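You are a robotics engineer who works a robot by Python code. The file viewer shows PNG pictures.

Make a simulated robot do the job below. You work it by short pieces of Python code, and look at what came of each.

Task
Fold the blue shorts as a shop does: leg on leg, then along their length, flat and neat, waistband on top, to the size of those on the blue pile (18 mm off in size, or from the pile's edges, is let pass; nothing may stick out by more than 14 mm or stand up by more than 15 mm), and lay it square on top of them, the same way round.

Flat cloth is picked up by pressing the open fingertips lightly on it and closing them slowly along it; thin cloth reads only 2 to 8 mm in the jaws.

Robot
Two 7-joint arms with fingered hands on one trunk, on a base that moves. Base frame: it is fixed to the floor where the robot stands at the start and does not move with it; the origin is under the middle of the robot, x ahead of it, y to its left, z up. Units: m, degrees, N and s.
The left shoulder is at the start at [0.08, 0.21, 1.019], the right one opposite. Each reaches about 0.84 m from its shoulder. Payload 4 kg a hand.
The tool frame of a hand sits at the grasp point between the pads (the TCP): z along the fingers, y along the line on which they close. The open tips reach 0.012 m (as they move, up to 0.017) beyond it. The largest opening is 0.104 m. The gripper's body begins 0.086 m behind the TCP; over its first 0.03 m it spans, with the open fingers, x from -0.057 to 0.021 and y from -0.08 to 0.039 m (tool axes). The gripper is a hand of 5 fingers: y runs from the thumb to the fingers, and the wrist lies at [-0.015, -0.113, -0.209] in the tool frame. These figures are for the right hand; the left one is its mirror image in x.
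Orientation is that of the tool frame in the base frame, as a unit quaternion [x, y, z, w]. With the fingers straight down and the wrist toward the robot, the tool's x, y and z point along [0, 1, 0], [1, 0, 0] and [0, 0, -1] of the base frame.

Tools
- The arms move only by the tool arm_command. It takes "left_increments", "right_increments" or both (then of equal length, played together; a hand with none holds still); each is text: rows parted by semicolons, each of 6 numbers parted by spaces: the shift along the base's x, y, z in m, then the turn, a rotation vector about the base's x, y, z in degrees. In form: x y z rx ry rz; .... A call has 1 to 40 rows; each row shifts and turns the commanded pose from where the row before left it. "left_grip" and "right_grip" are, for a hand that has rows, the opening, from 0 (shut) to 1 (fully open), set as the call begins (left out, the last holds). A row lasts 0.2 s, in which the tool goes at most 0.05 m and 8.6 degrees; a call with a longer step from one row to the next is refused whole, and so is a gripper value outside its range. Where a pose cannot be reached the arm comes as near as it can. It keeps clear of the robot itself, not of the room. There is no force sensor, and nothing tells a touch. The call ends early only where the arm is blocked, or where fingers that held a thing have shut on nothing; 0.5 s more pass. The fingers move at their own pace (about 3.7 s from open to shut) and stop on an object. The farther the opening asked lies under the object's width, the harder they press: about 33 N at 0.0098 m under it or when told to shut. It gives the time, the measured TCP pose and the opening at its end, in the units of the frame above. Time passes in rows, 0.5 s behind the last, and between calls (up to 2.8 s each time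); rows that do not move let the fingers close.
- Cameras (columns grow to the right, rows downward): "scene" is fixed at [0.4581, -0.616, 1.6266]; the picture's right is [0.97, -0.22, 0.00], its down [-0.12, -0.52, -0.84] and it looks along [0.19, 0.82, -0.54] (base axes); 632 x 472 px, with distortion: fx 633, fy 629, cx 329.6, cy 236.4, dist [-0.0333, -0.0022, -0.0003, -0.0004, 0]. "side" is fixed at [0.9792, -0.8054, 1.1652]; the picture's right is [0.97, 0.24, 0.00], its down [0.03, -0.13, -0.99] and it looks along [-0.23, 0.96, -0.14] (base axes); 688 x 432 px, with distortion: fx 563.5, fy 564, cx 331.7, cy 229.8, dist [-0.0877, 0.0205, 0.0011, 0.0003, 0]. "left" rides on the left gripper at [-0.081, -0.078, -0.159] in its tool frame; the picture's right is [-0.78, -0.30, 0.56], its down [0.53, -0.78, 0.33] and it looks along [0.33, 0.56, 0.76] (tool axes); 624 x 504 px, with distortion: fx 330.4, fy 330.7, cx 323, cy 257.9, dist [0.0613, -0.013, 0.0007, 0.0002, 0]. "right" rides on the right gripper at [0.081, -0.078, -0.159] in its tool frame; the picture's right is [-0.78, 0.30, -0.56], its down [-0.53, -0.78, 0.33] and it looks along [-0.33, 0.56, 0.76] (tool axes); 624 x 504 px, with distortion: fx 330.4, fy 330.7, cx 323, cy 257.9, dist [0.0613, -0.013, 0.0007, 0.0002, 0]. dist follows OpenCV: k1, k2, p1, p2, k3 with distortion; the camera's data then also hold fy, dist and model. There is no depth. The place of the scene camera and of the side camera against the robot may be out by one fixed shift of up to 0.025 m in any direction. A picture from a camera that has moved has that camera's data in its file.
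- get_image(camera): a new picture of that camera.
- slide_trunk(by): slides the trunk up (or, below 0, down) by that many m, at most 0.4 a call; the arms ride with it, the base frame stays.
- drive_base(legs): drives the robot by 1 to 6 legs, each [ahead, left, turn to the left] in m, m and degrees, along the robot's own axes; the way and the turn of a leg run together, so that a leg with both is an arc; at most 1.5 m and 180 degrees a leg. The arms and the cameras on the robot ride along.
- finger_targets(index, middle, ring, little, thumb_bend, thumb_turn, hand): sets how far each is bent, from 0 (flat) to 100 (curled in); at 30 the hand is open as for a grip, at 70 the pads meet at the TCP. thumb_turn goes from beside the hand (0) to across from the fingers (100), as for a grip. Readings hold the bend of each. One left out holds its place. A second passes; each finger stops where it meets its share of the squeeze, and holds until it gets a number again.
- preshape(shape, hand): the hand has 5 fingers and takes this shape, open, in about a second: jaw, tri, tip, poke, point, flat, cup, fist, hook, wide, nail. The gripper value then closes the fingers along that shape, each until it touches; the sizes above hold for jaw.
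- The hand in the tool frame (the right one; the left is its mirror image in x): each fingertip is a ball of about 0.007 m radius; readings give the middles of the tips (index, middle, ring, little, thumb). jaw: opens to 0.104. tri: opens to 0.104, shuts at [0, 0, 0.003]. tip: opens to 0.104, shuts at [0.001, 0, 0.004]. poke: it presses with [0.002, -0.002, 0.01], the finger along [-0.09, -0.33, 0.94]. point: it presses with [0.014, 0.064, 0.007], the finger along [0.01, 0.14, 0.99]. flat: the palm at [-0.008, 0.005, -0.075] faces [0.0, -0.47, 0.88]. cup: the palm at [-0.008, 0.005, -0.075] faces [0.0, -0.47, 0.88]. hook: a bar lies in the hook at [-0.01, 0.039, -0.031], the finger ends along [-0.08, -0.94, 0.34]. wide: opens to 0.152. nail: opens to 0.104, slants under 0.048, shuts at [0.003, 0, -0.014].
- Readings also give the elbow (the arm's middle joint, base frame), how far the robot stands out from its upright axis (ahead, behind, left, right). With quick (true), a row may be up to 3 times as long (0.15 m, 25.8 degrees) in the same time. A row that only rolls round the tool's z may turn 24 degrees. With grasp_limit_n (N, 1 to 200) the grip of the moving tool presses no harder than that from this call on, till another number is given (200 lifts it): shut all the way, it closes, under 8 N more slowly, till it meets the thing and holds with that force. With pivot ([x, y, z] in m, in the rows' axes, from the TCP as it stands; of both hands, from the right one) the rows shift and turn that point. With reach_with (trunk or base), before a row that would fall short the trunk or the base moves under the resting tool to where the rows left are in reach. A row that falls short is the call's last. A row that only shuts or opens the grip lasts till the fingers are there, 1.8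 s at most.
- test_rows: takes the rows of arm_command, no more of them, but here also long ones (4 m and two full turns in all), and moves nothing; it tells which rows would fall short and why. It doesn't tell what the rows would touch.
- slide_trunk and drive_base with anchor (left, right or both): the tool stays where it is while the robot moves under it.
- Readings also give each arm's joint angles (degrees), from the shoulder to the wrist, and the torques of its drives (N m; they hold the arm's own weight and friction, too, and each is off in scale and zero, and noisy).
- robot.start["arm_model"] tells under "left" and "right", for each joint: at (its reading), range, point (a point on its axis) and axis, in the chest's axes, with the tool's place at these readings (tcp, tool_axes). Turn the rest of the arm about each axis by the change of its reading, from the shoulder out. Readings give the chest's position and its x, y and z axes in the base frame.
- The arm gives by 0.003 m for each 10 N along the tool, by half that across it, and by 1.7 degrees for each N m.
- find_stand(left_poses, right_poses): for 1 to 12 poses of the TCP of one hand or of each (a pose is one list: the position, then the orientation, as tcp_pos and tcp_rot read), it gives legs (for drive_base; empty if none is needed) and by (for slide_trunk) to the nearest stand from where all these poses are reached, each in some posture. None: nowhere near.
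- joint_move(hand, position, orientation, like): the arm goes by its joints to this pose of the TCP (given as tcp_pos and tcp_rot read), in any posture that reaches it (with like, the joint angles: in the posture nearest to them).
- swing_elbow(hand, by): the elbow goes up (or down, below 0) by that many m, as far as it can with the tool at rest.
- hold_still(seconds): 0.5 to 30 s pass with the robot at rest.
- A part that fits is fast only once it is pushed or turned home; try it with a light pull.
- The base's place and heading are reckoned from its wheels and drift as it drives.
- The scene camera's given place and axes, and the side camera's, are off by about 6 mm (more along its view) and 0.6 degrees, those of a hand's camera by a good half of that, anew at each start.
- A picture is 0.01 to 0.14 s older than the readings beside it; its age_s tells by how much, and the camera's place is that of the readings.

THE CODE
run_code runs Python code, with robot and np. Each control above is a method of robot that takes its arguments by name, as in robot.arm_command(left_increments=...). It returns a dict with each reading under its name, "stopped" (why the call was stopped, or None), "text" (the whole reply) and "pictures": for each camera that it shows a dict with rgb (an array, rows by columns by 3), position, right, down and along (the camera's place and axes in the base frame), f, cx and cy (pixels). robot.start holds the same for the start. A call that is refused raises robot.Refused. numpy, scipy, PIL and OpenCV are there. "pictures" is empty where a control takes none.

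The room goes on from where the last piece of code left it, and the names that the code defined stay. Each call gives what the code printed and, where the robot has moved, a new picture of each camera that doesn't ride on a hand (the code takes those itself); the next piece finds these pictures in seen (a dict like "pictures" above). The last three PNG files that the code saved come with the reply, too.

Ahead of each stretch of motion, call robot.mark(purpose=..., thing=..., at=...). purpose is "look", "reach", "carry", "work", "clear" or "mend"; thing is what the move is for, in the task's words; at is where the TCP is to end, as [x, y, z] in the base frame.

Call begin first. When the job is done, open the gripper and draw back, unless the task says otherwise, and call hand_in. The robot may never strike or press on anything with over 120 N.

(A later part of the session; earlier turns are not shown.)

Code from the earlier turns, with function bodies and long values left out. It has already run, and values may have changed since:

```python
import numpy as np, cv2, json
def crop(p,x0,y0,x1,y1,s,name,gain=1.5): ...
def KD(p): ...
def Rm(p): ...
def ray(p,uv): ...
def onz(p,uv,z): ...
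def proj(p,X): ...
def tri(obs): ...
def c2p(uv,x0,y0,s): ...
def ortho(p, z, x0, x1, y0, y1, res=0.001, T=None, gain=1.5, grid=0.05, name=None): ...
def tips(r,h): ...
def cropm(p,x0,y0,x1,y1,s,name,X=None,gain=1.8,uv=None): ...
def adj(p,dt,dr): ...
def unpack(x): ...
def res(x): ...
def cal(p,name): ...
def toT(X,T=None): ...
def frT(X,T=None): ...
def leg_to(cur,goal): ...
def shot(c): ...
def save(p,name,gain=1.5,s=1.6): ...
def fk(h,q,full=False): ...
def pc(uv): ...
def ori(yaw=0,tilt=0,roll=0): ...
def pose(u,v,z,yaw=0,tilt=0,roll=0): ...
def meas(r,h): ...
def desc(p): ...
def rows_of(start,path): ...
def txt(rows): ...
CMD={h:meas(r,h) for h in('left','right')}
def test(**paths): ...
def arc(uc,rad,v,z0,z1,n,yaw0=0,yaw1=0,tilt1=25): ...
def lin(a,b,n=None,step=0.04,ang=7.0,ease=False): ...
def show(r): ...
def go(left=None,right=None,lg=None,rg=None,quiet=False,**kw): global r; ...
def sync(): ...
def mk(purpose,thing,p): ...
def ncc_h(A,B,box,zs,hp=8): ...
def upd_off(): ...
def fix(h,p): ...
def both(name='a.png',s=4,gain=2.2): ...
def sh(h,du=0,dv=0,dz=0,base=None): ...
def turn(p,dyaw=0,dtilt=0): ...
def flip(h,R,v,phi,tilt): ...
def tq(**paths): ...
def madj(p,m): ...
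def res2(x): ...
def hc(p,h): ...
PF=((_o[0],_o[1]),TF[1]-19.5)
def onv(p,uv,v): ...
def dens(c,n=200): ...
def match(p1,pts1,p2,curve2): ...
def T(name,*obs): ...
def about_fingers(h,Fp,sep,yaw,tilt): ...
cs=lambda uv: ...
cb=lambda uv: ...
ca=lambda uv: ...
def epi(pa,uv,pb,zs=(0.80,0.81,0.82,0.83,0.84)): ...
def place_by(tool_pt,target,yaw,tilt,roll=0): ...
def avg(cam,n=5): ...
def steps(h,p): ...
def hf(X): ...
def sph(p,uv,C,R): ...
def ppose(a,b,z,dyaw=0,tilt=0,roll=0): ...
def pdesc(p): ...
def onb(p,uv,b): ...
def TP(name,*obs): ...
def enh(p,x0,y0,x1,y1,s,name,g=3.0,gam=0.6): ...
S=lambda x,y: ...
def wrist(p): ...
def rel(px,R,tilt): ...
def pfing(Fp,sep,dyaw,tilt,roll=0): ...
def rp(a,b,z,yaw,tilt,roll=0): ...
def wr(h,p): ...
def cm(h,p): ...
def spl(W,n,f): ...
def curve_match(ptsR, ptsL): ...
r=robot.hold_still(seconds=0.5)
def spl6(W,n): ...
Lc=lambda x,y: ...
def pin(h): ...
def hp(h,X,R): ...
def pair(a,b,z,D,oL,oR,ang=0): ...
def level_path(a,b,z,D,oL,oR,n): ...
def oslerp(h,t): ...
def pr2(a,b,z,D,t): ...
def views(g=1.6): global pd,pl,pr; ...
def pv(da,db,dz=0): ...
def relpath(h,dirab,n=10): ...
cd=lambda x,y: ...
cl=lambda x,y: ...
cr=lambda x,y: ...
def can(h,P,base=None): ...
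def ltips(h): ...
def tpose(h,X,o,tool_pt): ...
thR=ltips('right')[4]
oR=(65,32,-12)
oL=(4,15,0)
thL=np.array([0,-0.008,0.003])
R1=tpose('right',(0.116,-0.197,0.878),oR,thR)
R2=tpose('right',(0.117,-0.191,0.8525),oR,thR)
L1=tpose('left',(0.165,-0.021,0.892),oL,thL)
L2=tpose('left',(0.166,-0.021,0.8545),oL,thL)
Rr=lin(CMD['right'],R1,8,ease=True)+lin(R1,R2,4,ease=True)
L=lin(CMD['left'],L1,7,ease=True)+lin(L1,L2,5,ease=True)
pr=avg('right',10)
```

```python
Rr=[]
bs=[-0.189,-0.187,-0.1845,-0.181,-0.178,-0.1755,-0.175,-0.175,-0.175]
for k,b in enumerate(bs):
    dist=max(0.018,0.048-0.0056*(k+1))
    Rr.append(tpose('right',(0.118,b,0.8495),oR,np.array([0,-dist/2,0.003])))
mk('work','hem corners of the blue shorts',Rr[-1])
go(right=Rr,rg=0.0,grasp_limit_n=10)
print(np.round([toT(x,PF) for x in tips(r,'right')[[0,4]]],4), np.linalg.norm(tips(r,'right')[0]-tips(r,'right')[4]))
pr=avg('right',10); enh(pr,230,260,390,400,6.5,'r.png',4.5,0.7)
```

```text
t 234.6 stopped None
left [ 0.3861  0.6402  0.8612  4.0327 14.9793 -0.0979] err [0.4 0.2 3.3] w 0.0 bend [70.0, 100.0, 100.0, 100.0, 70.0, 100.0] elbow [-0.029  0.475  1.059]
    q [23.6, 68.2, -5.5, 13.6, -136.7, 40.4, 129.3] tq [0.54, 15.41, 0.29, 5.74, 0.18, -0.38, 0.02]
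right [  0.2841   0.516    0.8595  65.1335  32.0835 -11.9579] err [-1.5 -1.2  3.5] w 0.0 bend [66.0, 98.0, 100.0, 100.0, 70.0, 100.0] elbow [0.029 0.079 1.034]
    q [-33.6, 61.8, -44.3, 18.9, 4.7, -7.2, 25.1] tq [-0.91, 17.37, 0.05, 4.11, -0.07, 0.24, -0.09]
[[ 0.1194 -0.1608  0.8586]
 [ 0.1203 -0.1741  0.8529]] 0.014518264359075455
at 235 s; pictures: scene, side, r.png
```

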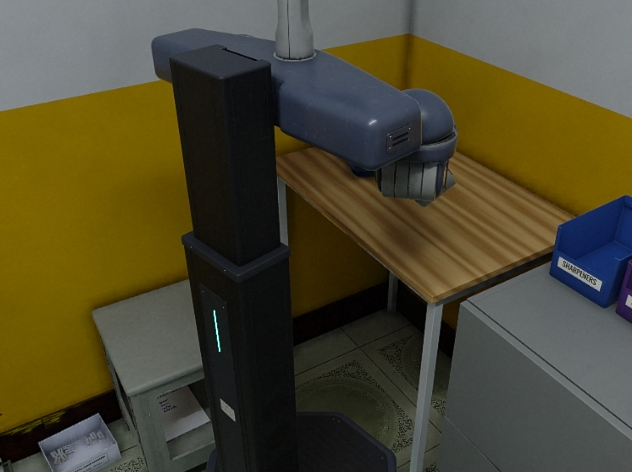

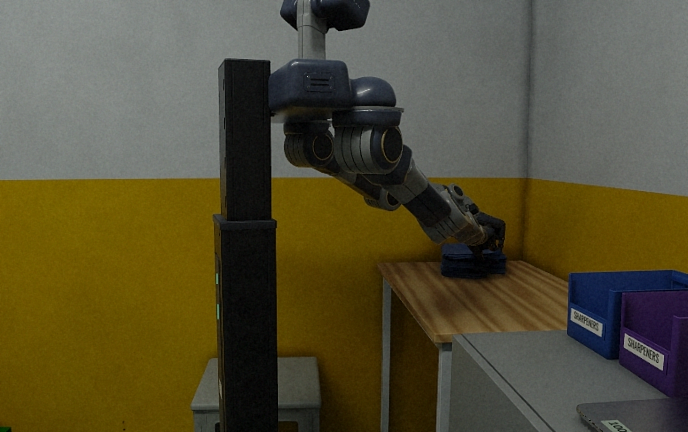

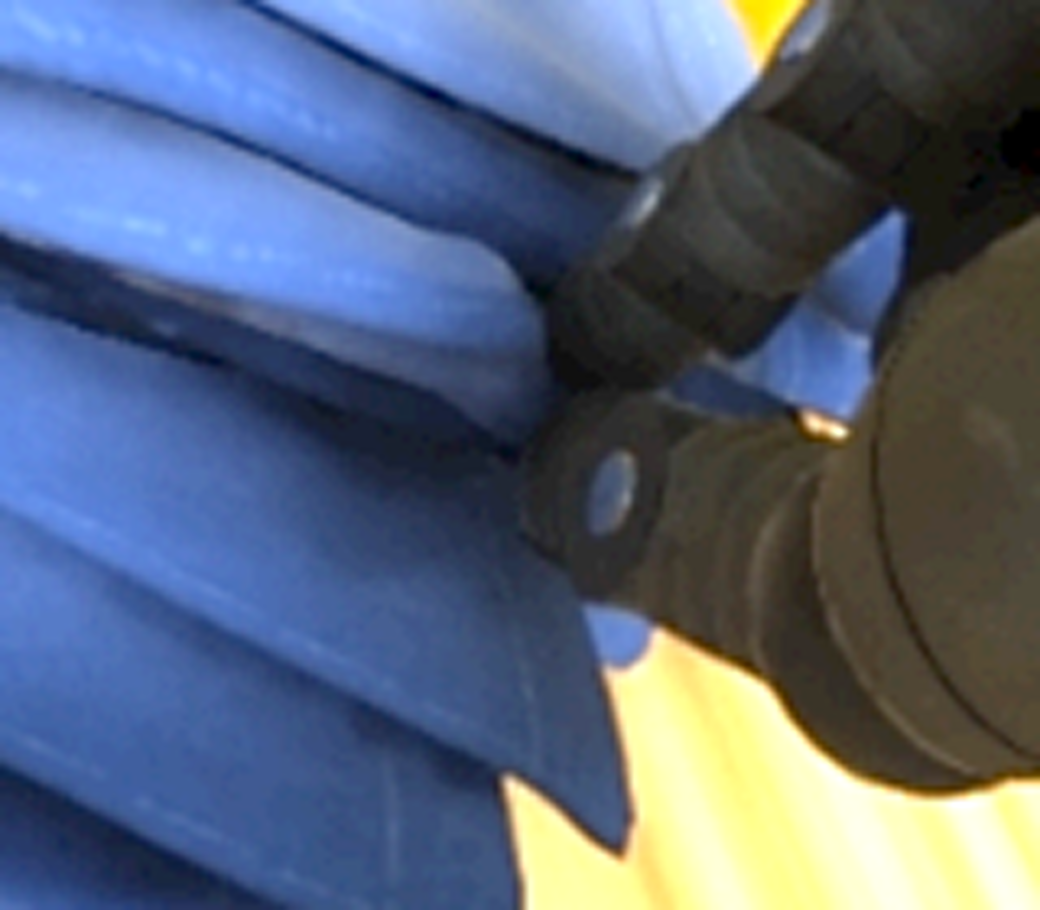

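```python
P0=CMD['right']
Rr=[(P0[0]+pv(da,db,dz),P0[1]) for da,db,dz in((0,0,0.003),(0,-0.002,0.005),(-0.001,-0.005,0.0055),(-0.002,-0.009,0.0055),(-0.003,-0.012,0.0055))]
go(right=Rr)
print(np.round([toT(x,PF) for x in tips(r,'right')[[0,4]]],4), np.linalg.norm(tips(r,'right')[0]-tips(r,'right')[4]))
pr=avg('right',10); enh(pr,230,260,390,400,6.5,'r.png',4.5,0.7); save(pr,'r2.png',2.5)
```

```text
t 236.2 stopped None
left [ 0.3864  0.6405  0.8617  4.0327 14.9793 -0.0979] err [0.7 0.5 3.8] w 0.0 bend [70.0, 100.0, 100.0, 100.0, 70.0, 100.0] elbow [-0.029  0.475  1.059]
    q [23.6, 68.2, -5.5, 13.9, -136.8, 40.5, 129.5] tq [0.53, 15.1, 0.34, 5.21, 0.14, -0.49, -0.03]
right [  0.2775   0.5056   0.8629  65.0305  31.9865 -12.0526] err [-1.3 -1.3  1.4] w 0.0 bend [68.0, 99.0, 100.0, 100.0, 70.0, 100.0] elbow [0.031 0.06  1.018]
    q [-30.1, 58.1, -44.2, 28.3, 3.1, -11.8, 24.9] tq [-0.04, 19.86, 1.2, 6.43, -0.19, 0.5, -0.02]
[[ 0.1152 -0.1744  0.8618]
 [ 0.1171 -0.1883  0.8556]] 0.01527874340382745
at 236 s; pictures: scene, side, r.png, r2.png
```

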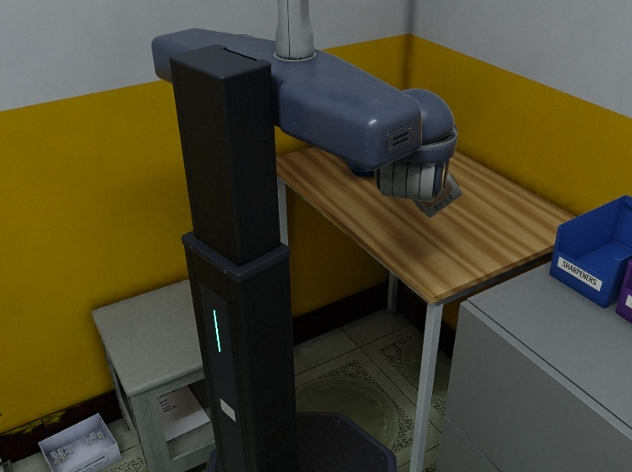

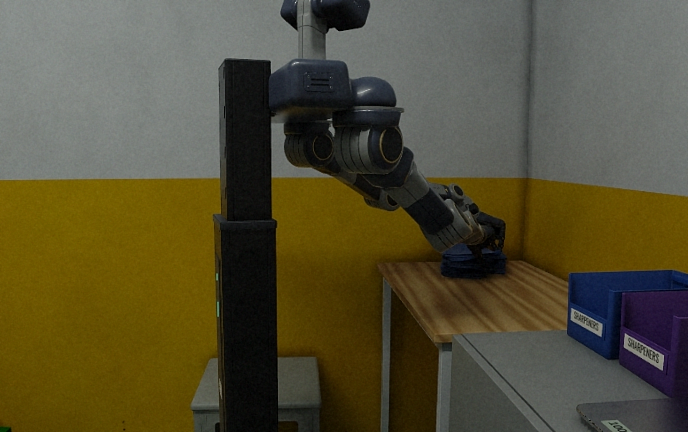

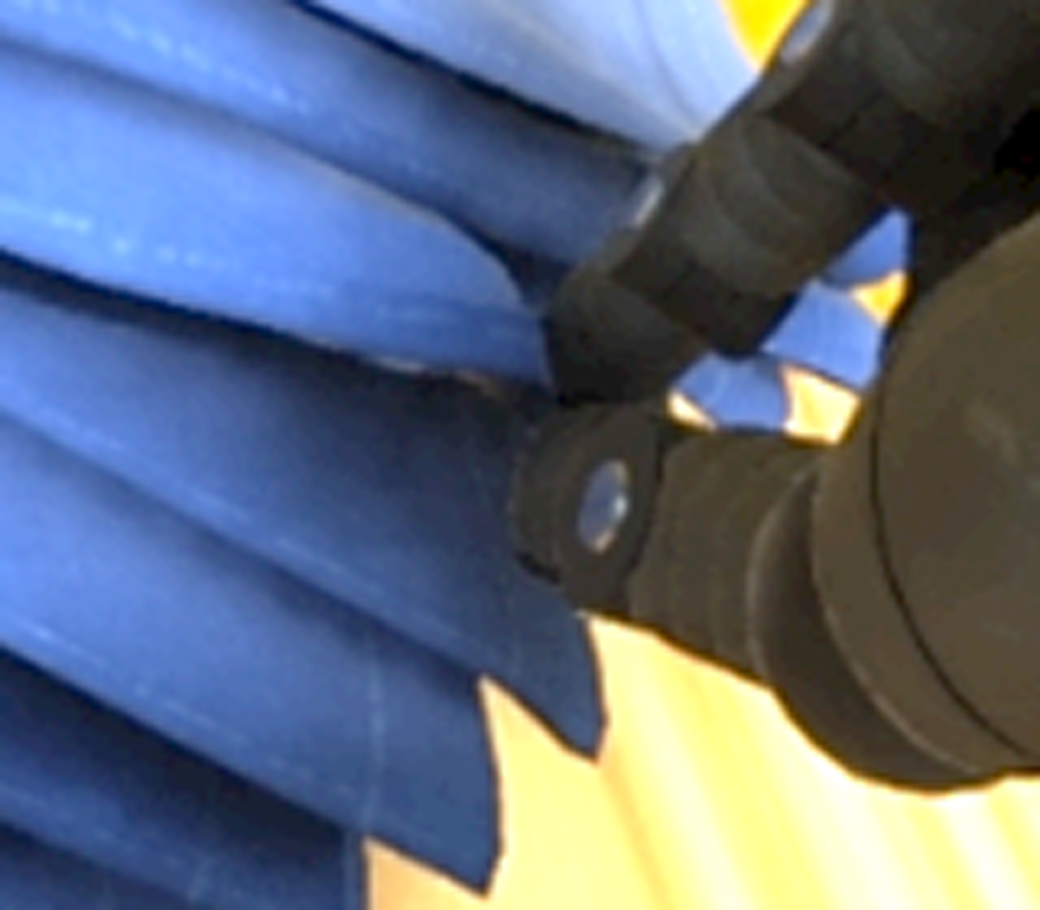

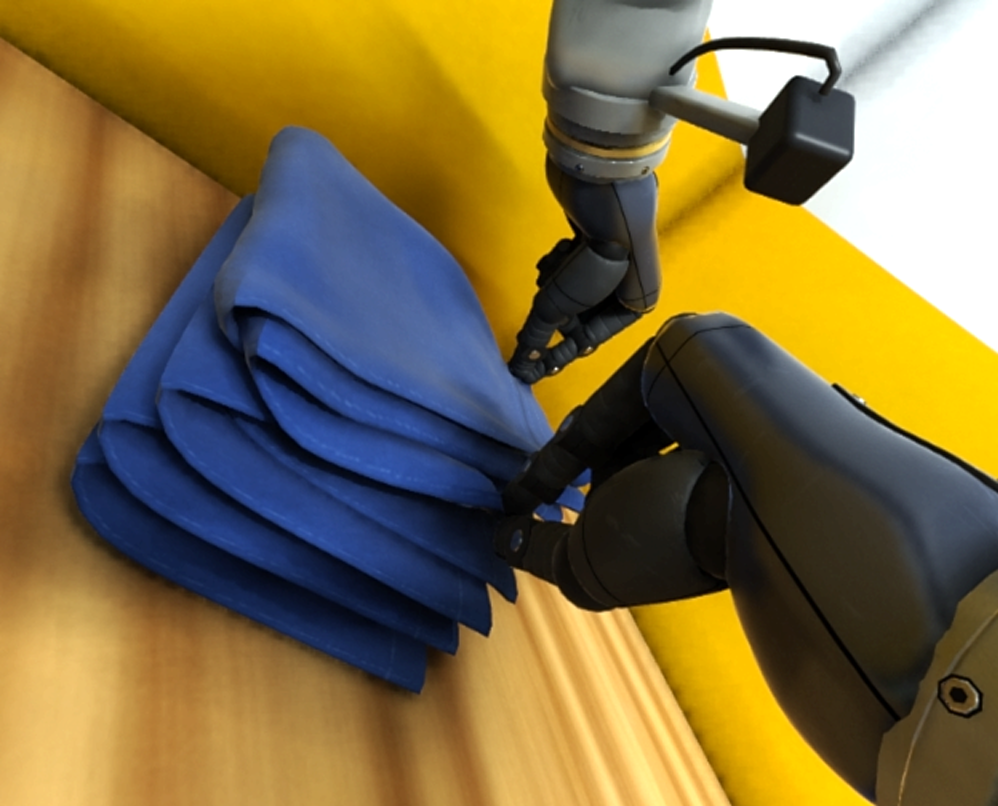

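```python
P0=CMD['right']
Rr=[(P0[0]+pv(da,db,dz),P0[1]) for da,db,dz in((0,0.001,0.005),(0,0.002,0.012),(0,0.003,0.018))]
mk('mend','hem of the lower leg of the blue shorts',Rr[-1])
go(right=Rr)
pr=avg('right',12); enh(pr,200,260,400,420,5.2,'r.png',6,0.65); save(pr,'r2.png',2.5)
```

```text
t 237.2 stopped None
left [ 0.3863  0.6404  0.8617  4.0327 14.9793 -0.0979] err [0.7 0.4 3.8] w 0.0 bend [70.0, 100.0, 100.0, 100.0, 70.0, 100.0] elbow [-0.029  0.475  1.059]
    q [23.6, 68.2, -5.5, 13.9, -136.8, 40.5, 129.5] tq [0.49, 15.02, 0.33, 5.26, 0.15, -0.47, -0.03]
right [  0.2785   0.5088   0.8803  65.122   31.974  -11.9611] err [-1.3 -0.9  0.8] w 0.0 bend [68.0, 99.0, 100.0, 100.0, 70.0, 100.0] elbow [0.037 0.061 1.024]
    q [-29.3, 59.5, -46.0, 30.1, 6.7, -14.2, 23.1] tq [-0.71, 20.98, 1.37, 6.63, -0.15, 0.71, 0.03]
at 237 s; pictures: scene, side, r.png, r2.png
```

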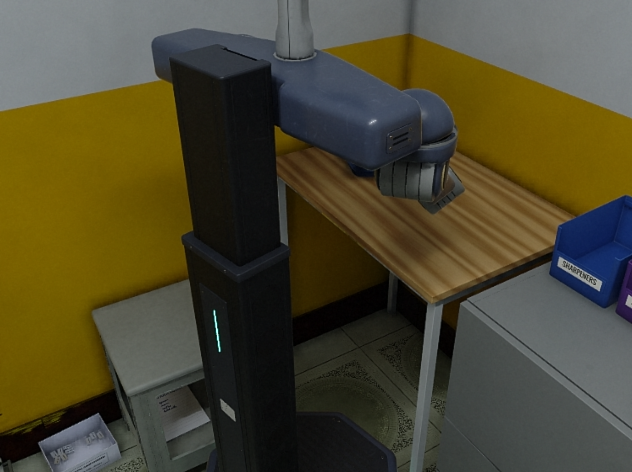

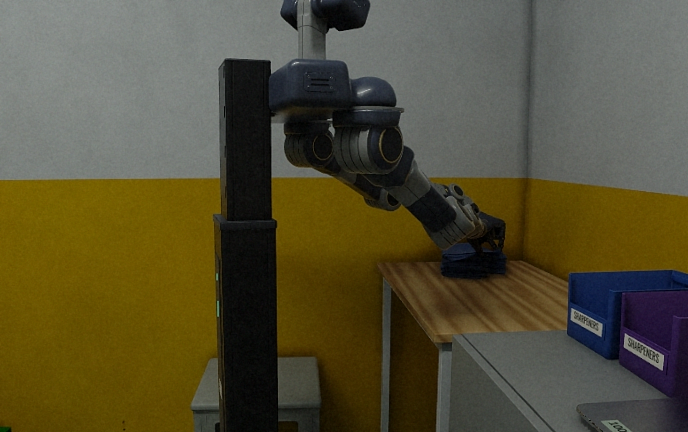

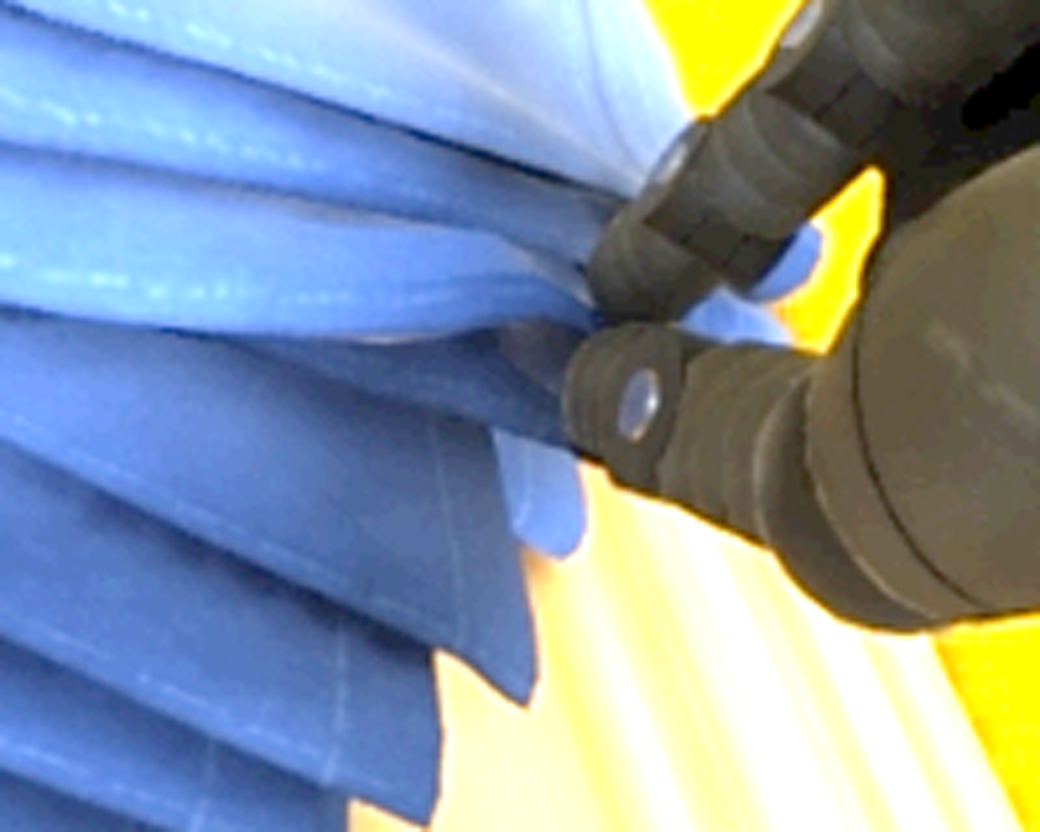

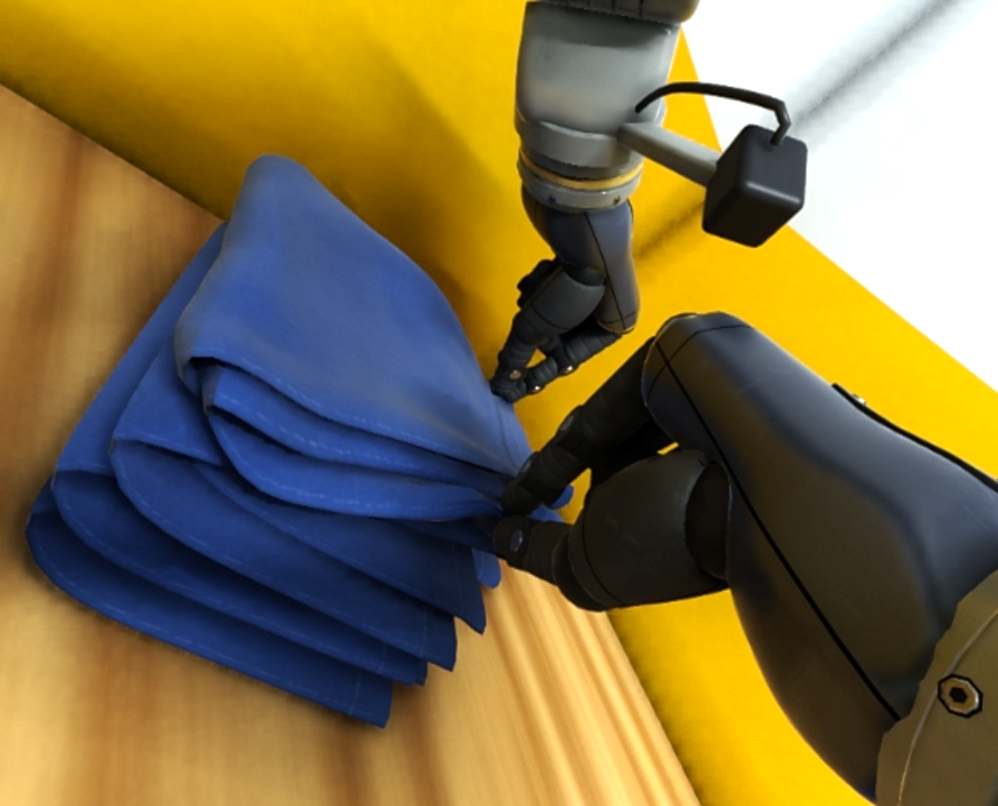

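```python
pr=avg('right',24); enh(pr,245,290,345,365,10,'r.png',7,0.7); pl=avg('left',8); save(pl,'l.png',2.5); pd=avg('side',8); enh(pd,435,232,515,285,13,'d.png',3.5,0.7)
```

```text
at 237 s; pictures: r.png, l.png, d.png
```

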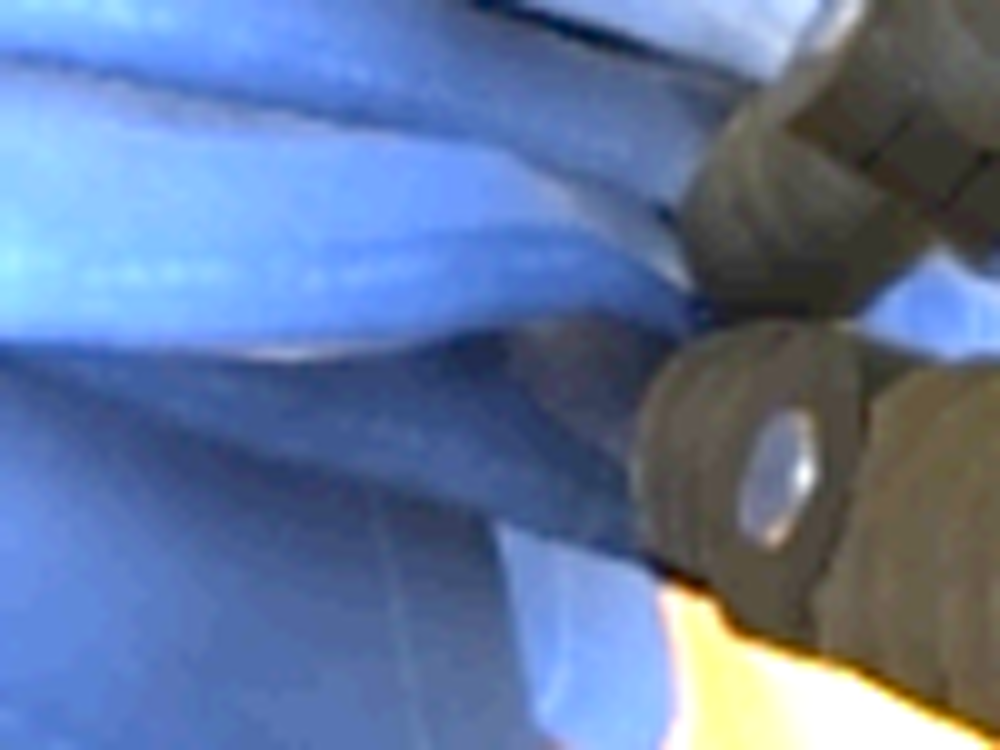

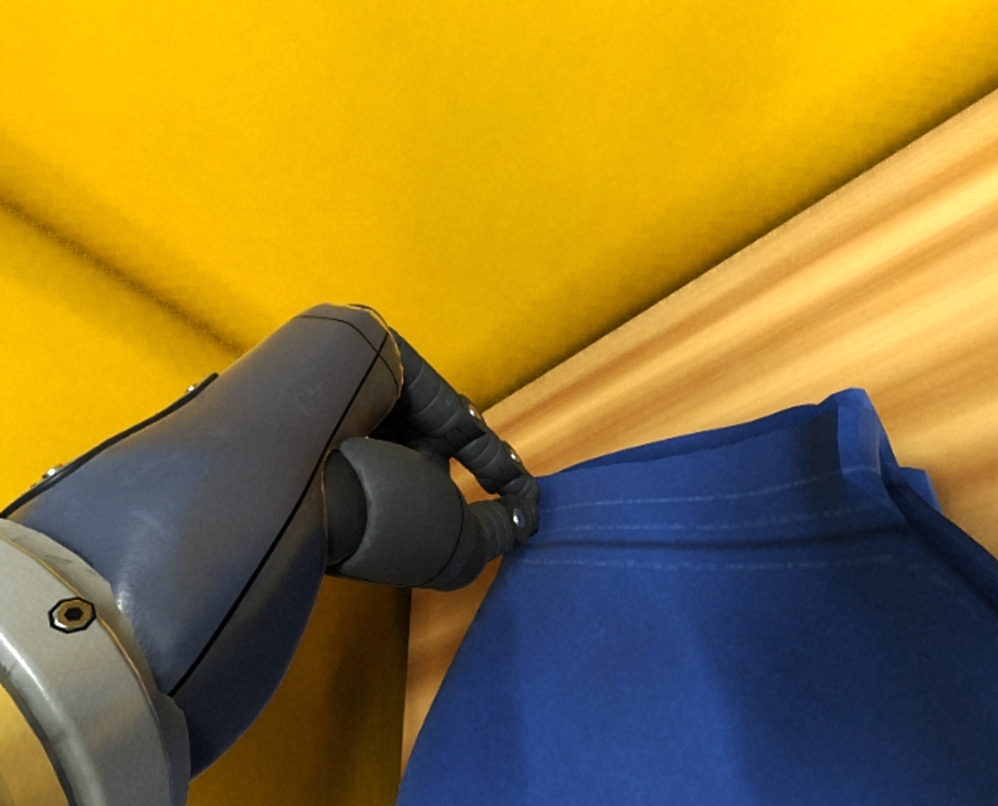

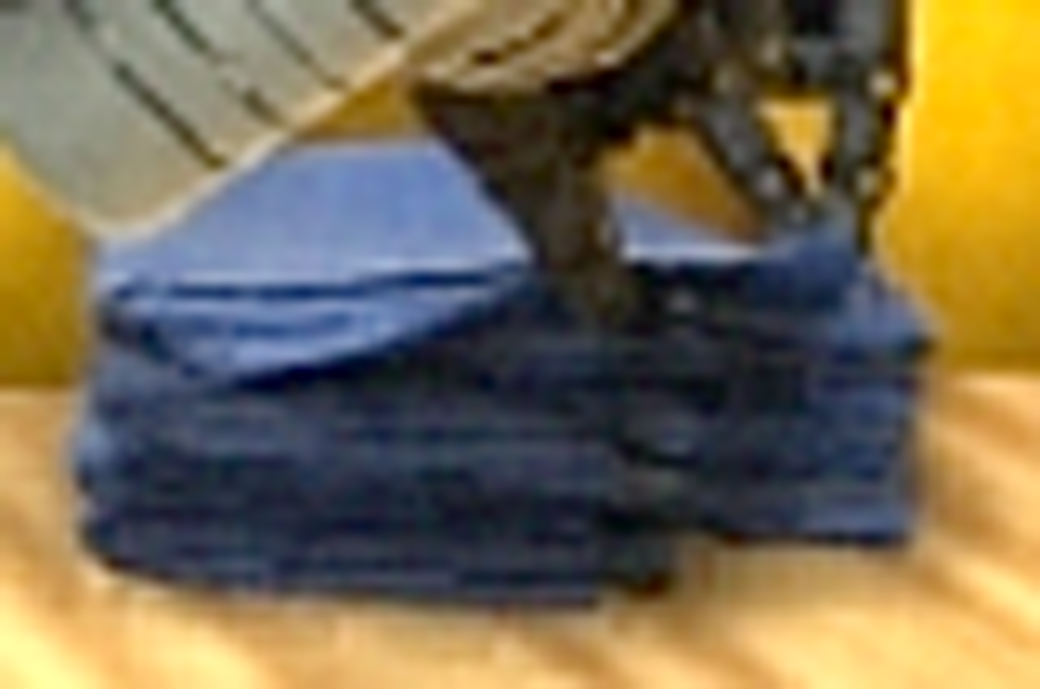

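```python
P0=CMD['right']; c0=toT(pin('right'),PF); print(c0)
W=[(0,0,0),(-0.002,-0.009,-0.002),(-0.003,-0.017,-0.008),(-0.003,-0.018,-0.014),(-0.003,-0.0165,-0.0175)]
Rr=spl(W,8,lambda a,b,z:(P0[0]+pv(a,b,z),P0[1]))
mk('work','hems of the blue shorts',Rr[-1])
go(right=Rr); print(toT(pin('right'),PF))
pr=avg('right',12); enh(pr,200,260,400,420,5.2,'r.png',4.5,0.65); save(pr,'r2.png',2.5); pl=avg('left',4); save(pl,'l.png',2.5)
```

```text
[ 0.1159 -0.1782  0.8757]
t 239.1 stopped None
left [ 0.3863  0.6404  0.8617  4.0372 15.1368 -0.1305] err [0.7 0.4 3.8] w 0.0 bend [70.0, 100.0, 100.0, 100.0, 70.0, 100.0] elbow [-0.029  0.475  1.059]
    q [23.6, 68.2, -5.5, 13.8, -136.8, 40.5, 129.5] tq [0.54, 15.24, 0.39, 5.1, 0.16, -0.48, -0.04]
right [  0.2694   0.4936   0.8631  65.122   31.974  -11.9611] err [-2.1 -1.6  1.1] w 0.0 bend [68.0, 99.0, 100.0, 100.0, 70.0, 100.0] elbow [0.031 0.044 1.003]
    q [-27.2, 54.6, -44.2, 35.8, 1.8, -15.1, 24.3] tq [-0.13, 19.29, 1.14, 6.52, -0.15, 0.66, -0.02]
[ 0.1128 -0.1952  0.858 ]
at 239 s; pictures: scene, side, r.png, r2.png, l.png
```

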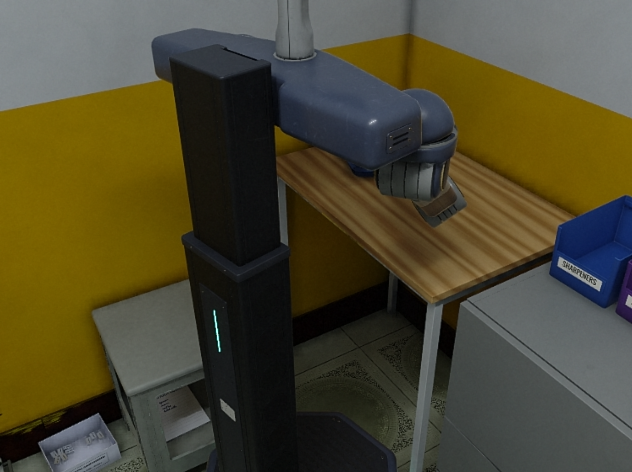

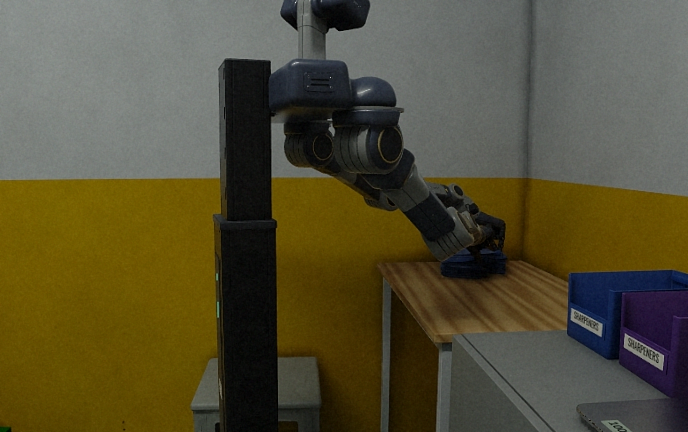

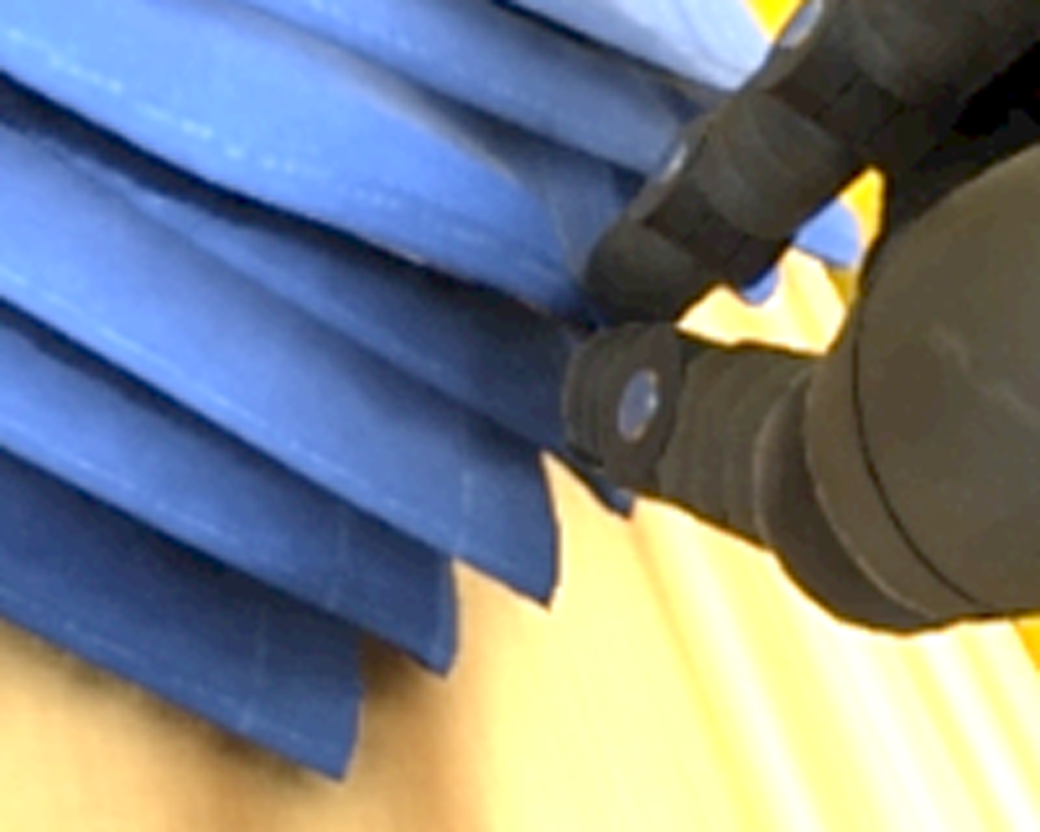

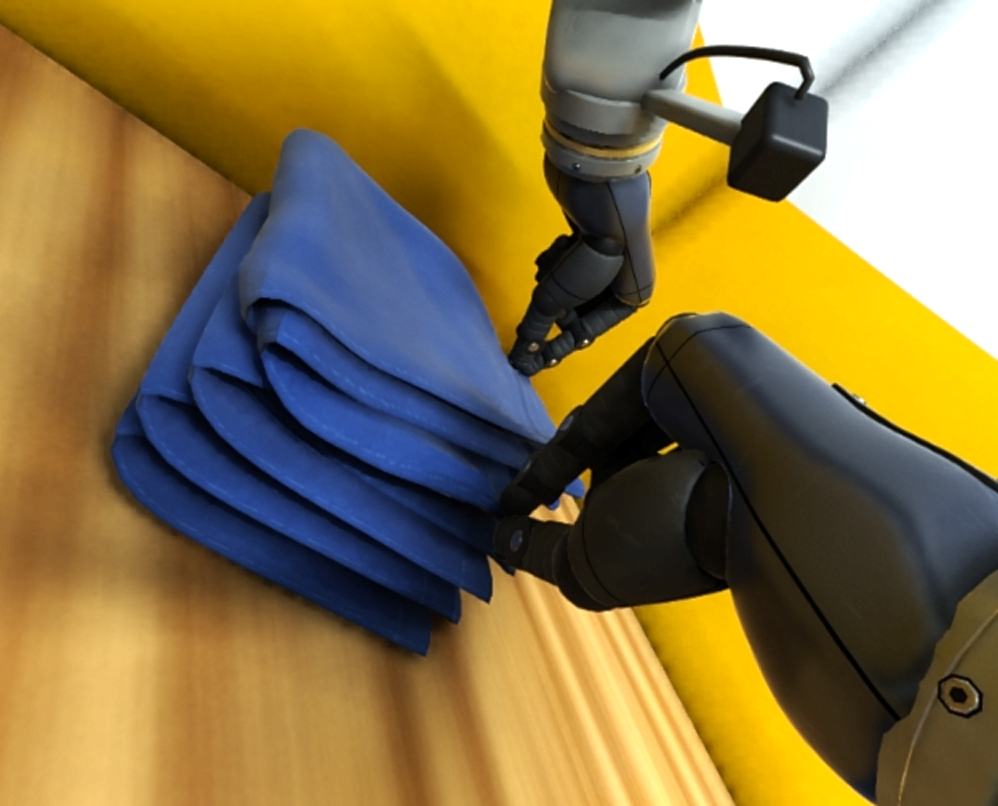

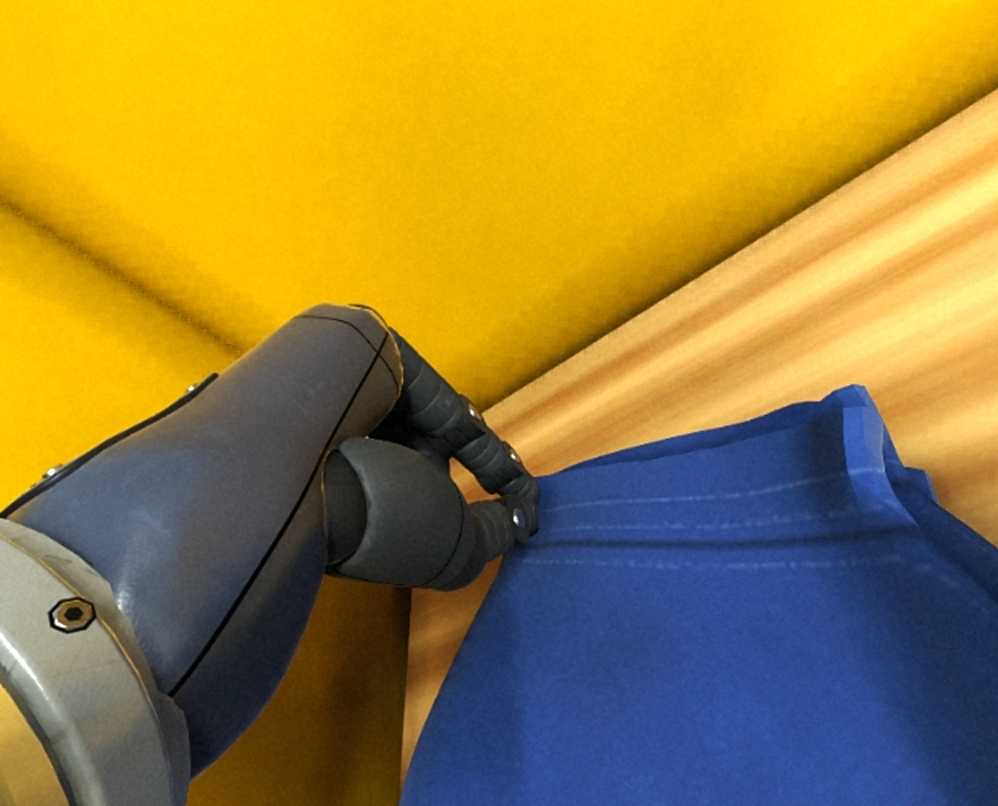

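```python
P0=CMD['right']; y=P0[1].apply([0,1,0]); Rr=[]
for k in range(1,6):
    dl=min(0.022,0.0056*k); Rr.append((P0[0]+y*dl/2+pv(0,-0.004*k,0.0005*k),P0[1]))
VR=rp(0.112,-0.245,0.895,62,32,-9)
Rr+=lin(Rr[-1],VR,4,ease=True)
P1=CMD['left']; VL=rp(0.125,-0.060,0.935,12,14,0)
L=[P1]*4+[(P1[0]+np.array([0,0,0.012]),P1[1])]; L+=lin(L[-1],VL,4,ease=True)
print(steps('left',L),steps('right',Rr))
if tq(left=L,right=Rr):
    mk('clear','hems of the blue shorts',VR)
    go(left=L,right=Rr,rg=0.22)
    pr=avg('right',10); pl=avg('left',8); save(pr,'r2.png',2.5); save(pl,'l.png',2.5); pd=avg('side',8); enh(pd,435,232,515,285,13,'d.png',3.0,0.75)
```

```text
(2.349493756635776, np.float64(0.026509417932322685)) (0.8476324468896574, np.float64(0.014149252704460073))
every row is in reach
t 241.5 stopped None
left [ 0.3262  0.6162  0.9363 11.9808 13.9502 -0.1089] err [-0.6  0.   1.3] w 0.0 bend [70.0, 99.0, 100.0, 100.0, 70.0, 100.0] elbow [-0.076  0.46   0.99 ]
    q [26.9, 52.5, -9.7, 58.7, -155.8, 62.0, 160.6] tq [0.07, 14.79, 1.16, 6.41, 0.21, -1.09, 0.05]
right [ 0.2516  0.4448  0.896  62.144  31.7886 -9.0894] err [-1.2 -1.4  1. ] w 0.024 bend [61.0, 93.0, 95.0, 96.0, 61.0, 100.0] elbow [ 0.035 -0.011  0.976]
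    q [-15.2, 47.4, -48.7, 59.8, 6.2, -28.3, 21.1] tq [-0.53, 16.94, 2.22, 7.0, -0.23, 0.82, 0.03]
at 243 s; pictures: scene, side, r2.png, l.png, d.png
```

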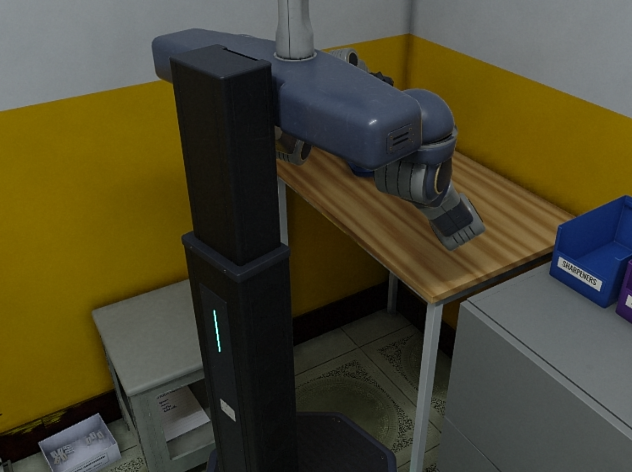

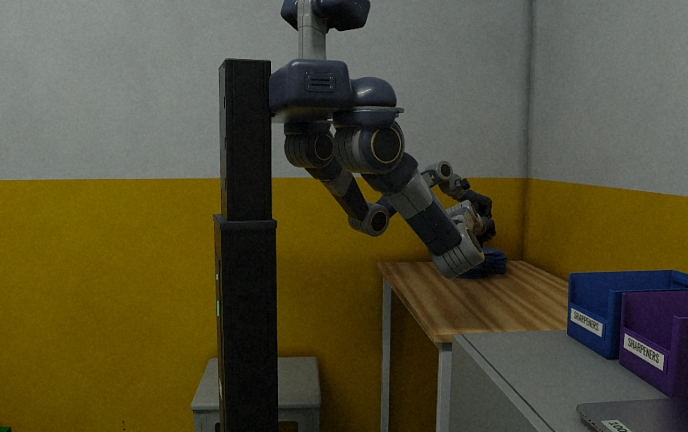

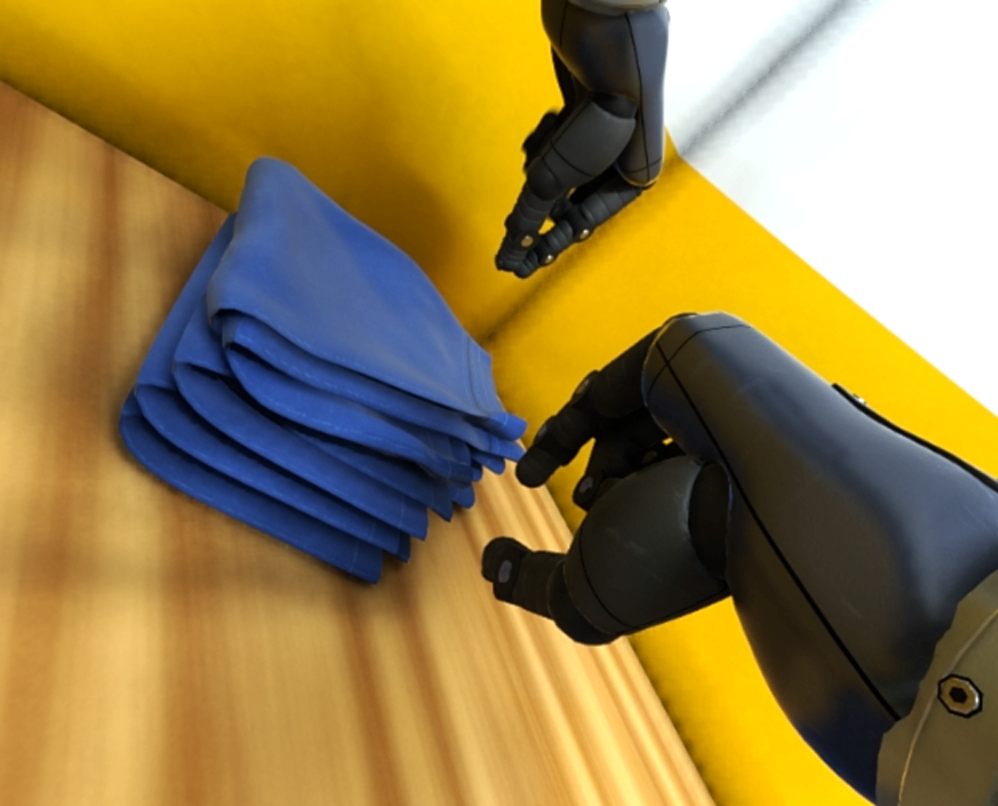

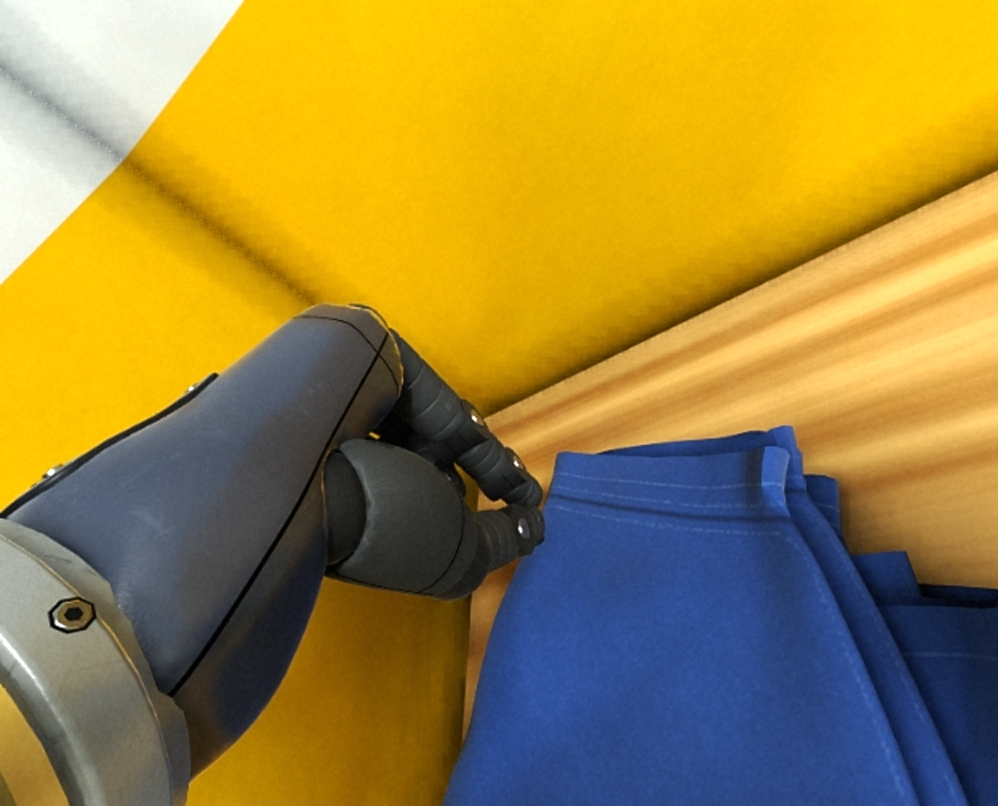

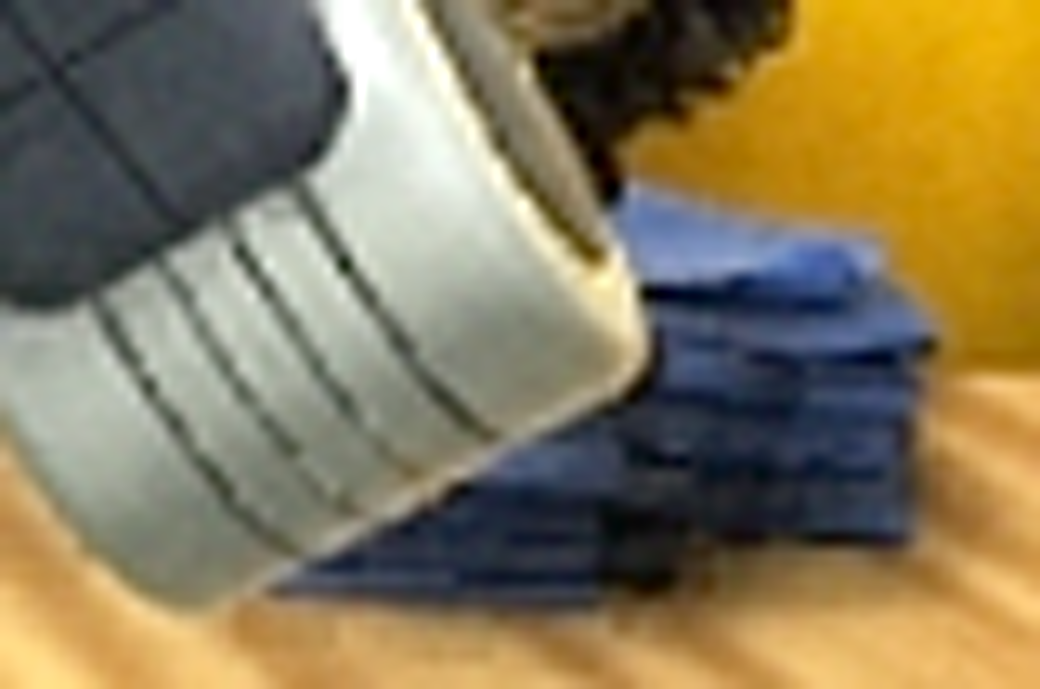

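```python
pr=avg('right',20)
enh(pr,200,230,340,345,7.5,'r.png',3.6,0.75); enh(pr,65,90,340,375,3.7,'r2.png',3.0,0.75); enh(pl,440,250,624,430,5.4,'l.png',3,0.75)
```

```text
at 243 s; pictures: r.png, r2.png, l.png
```

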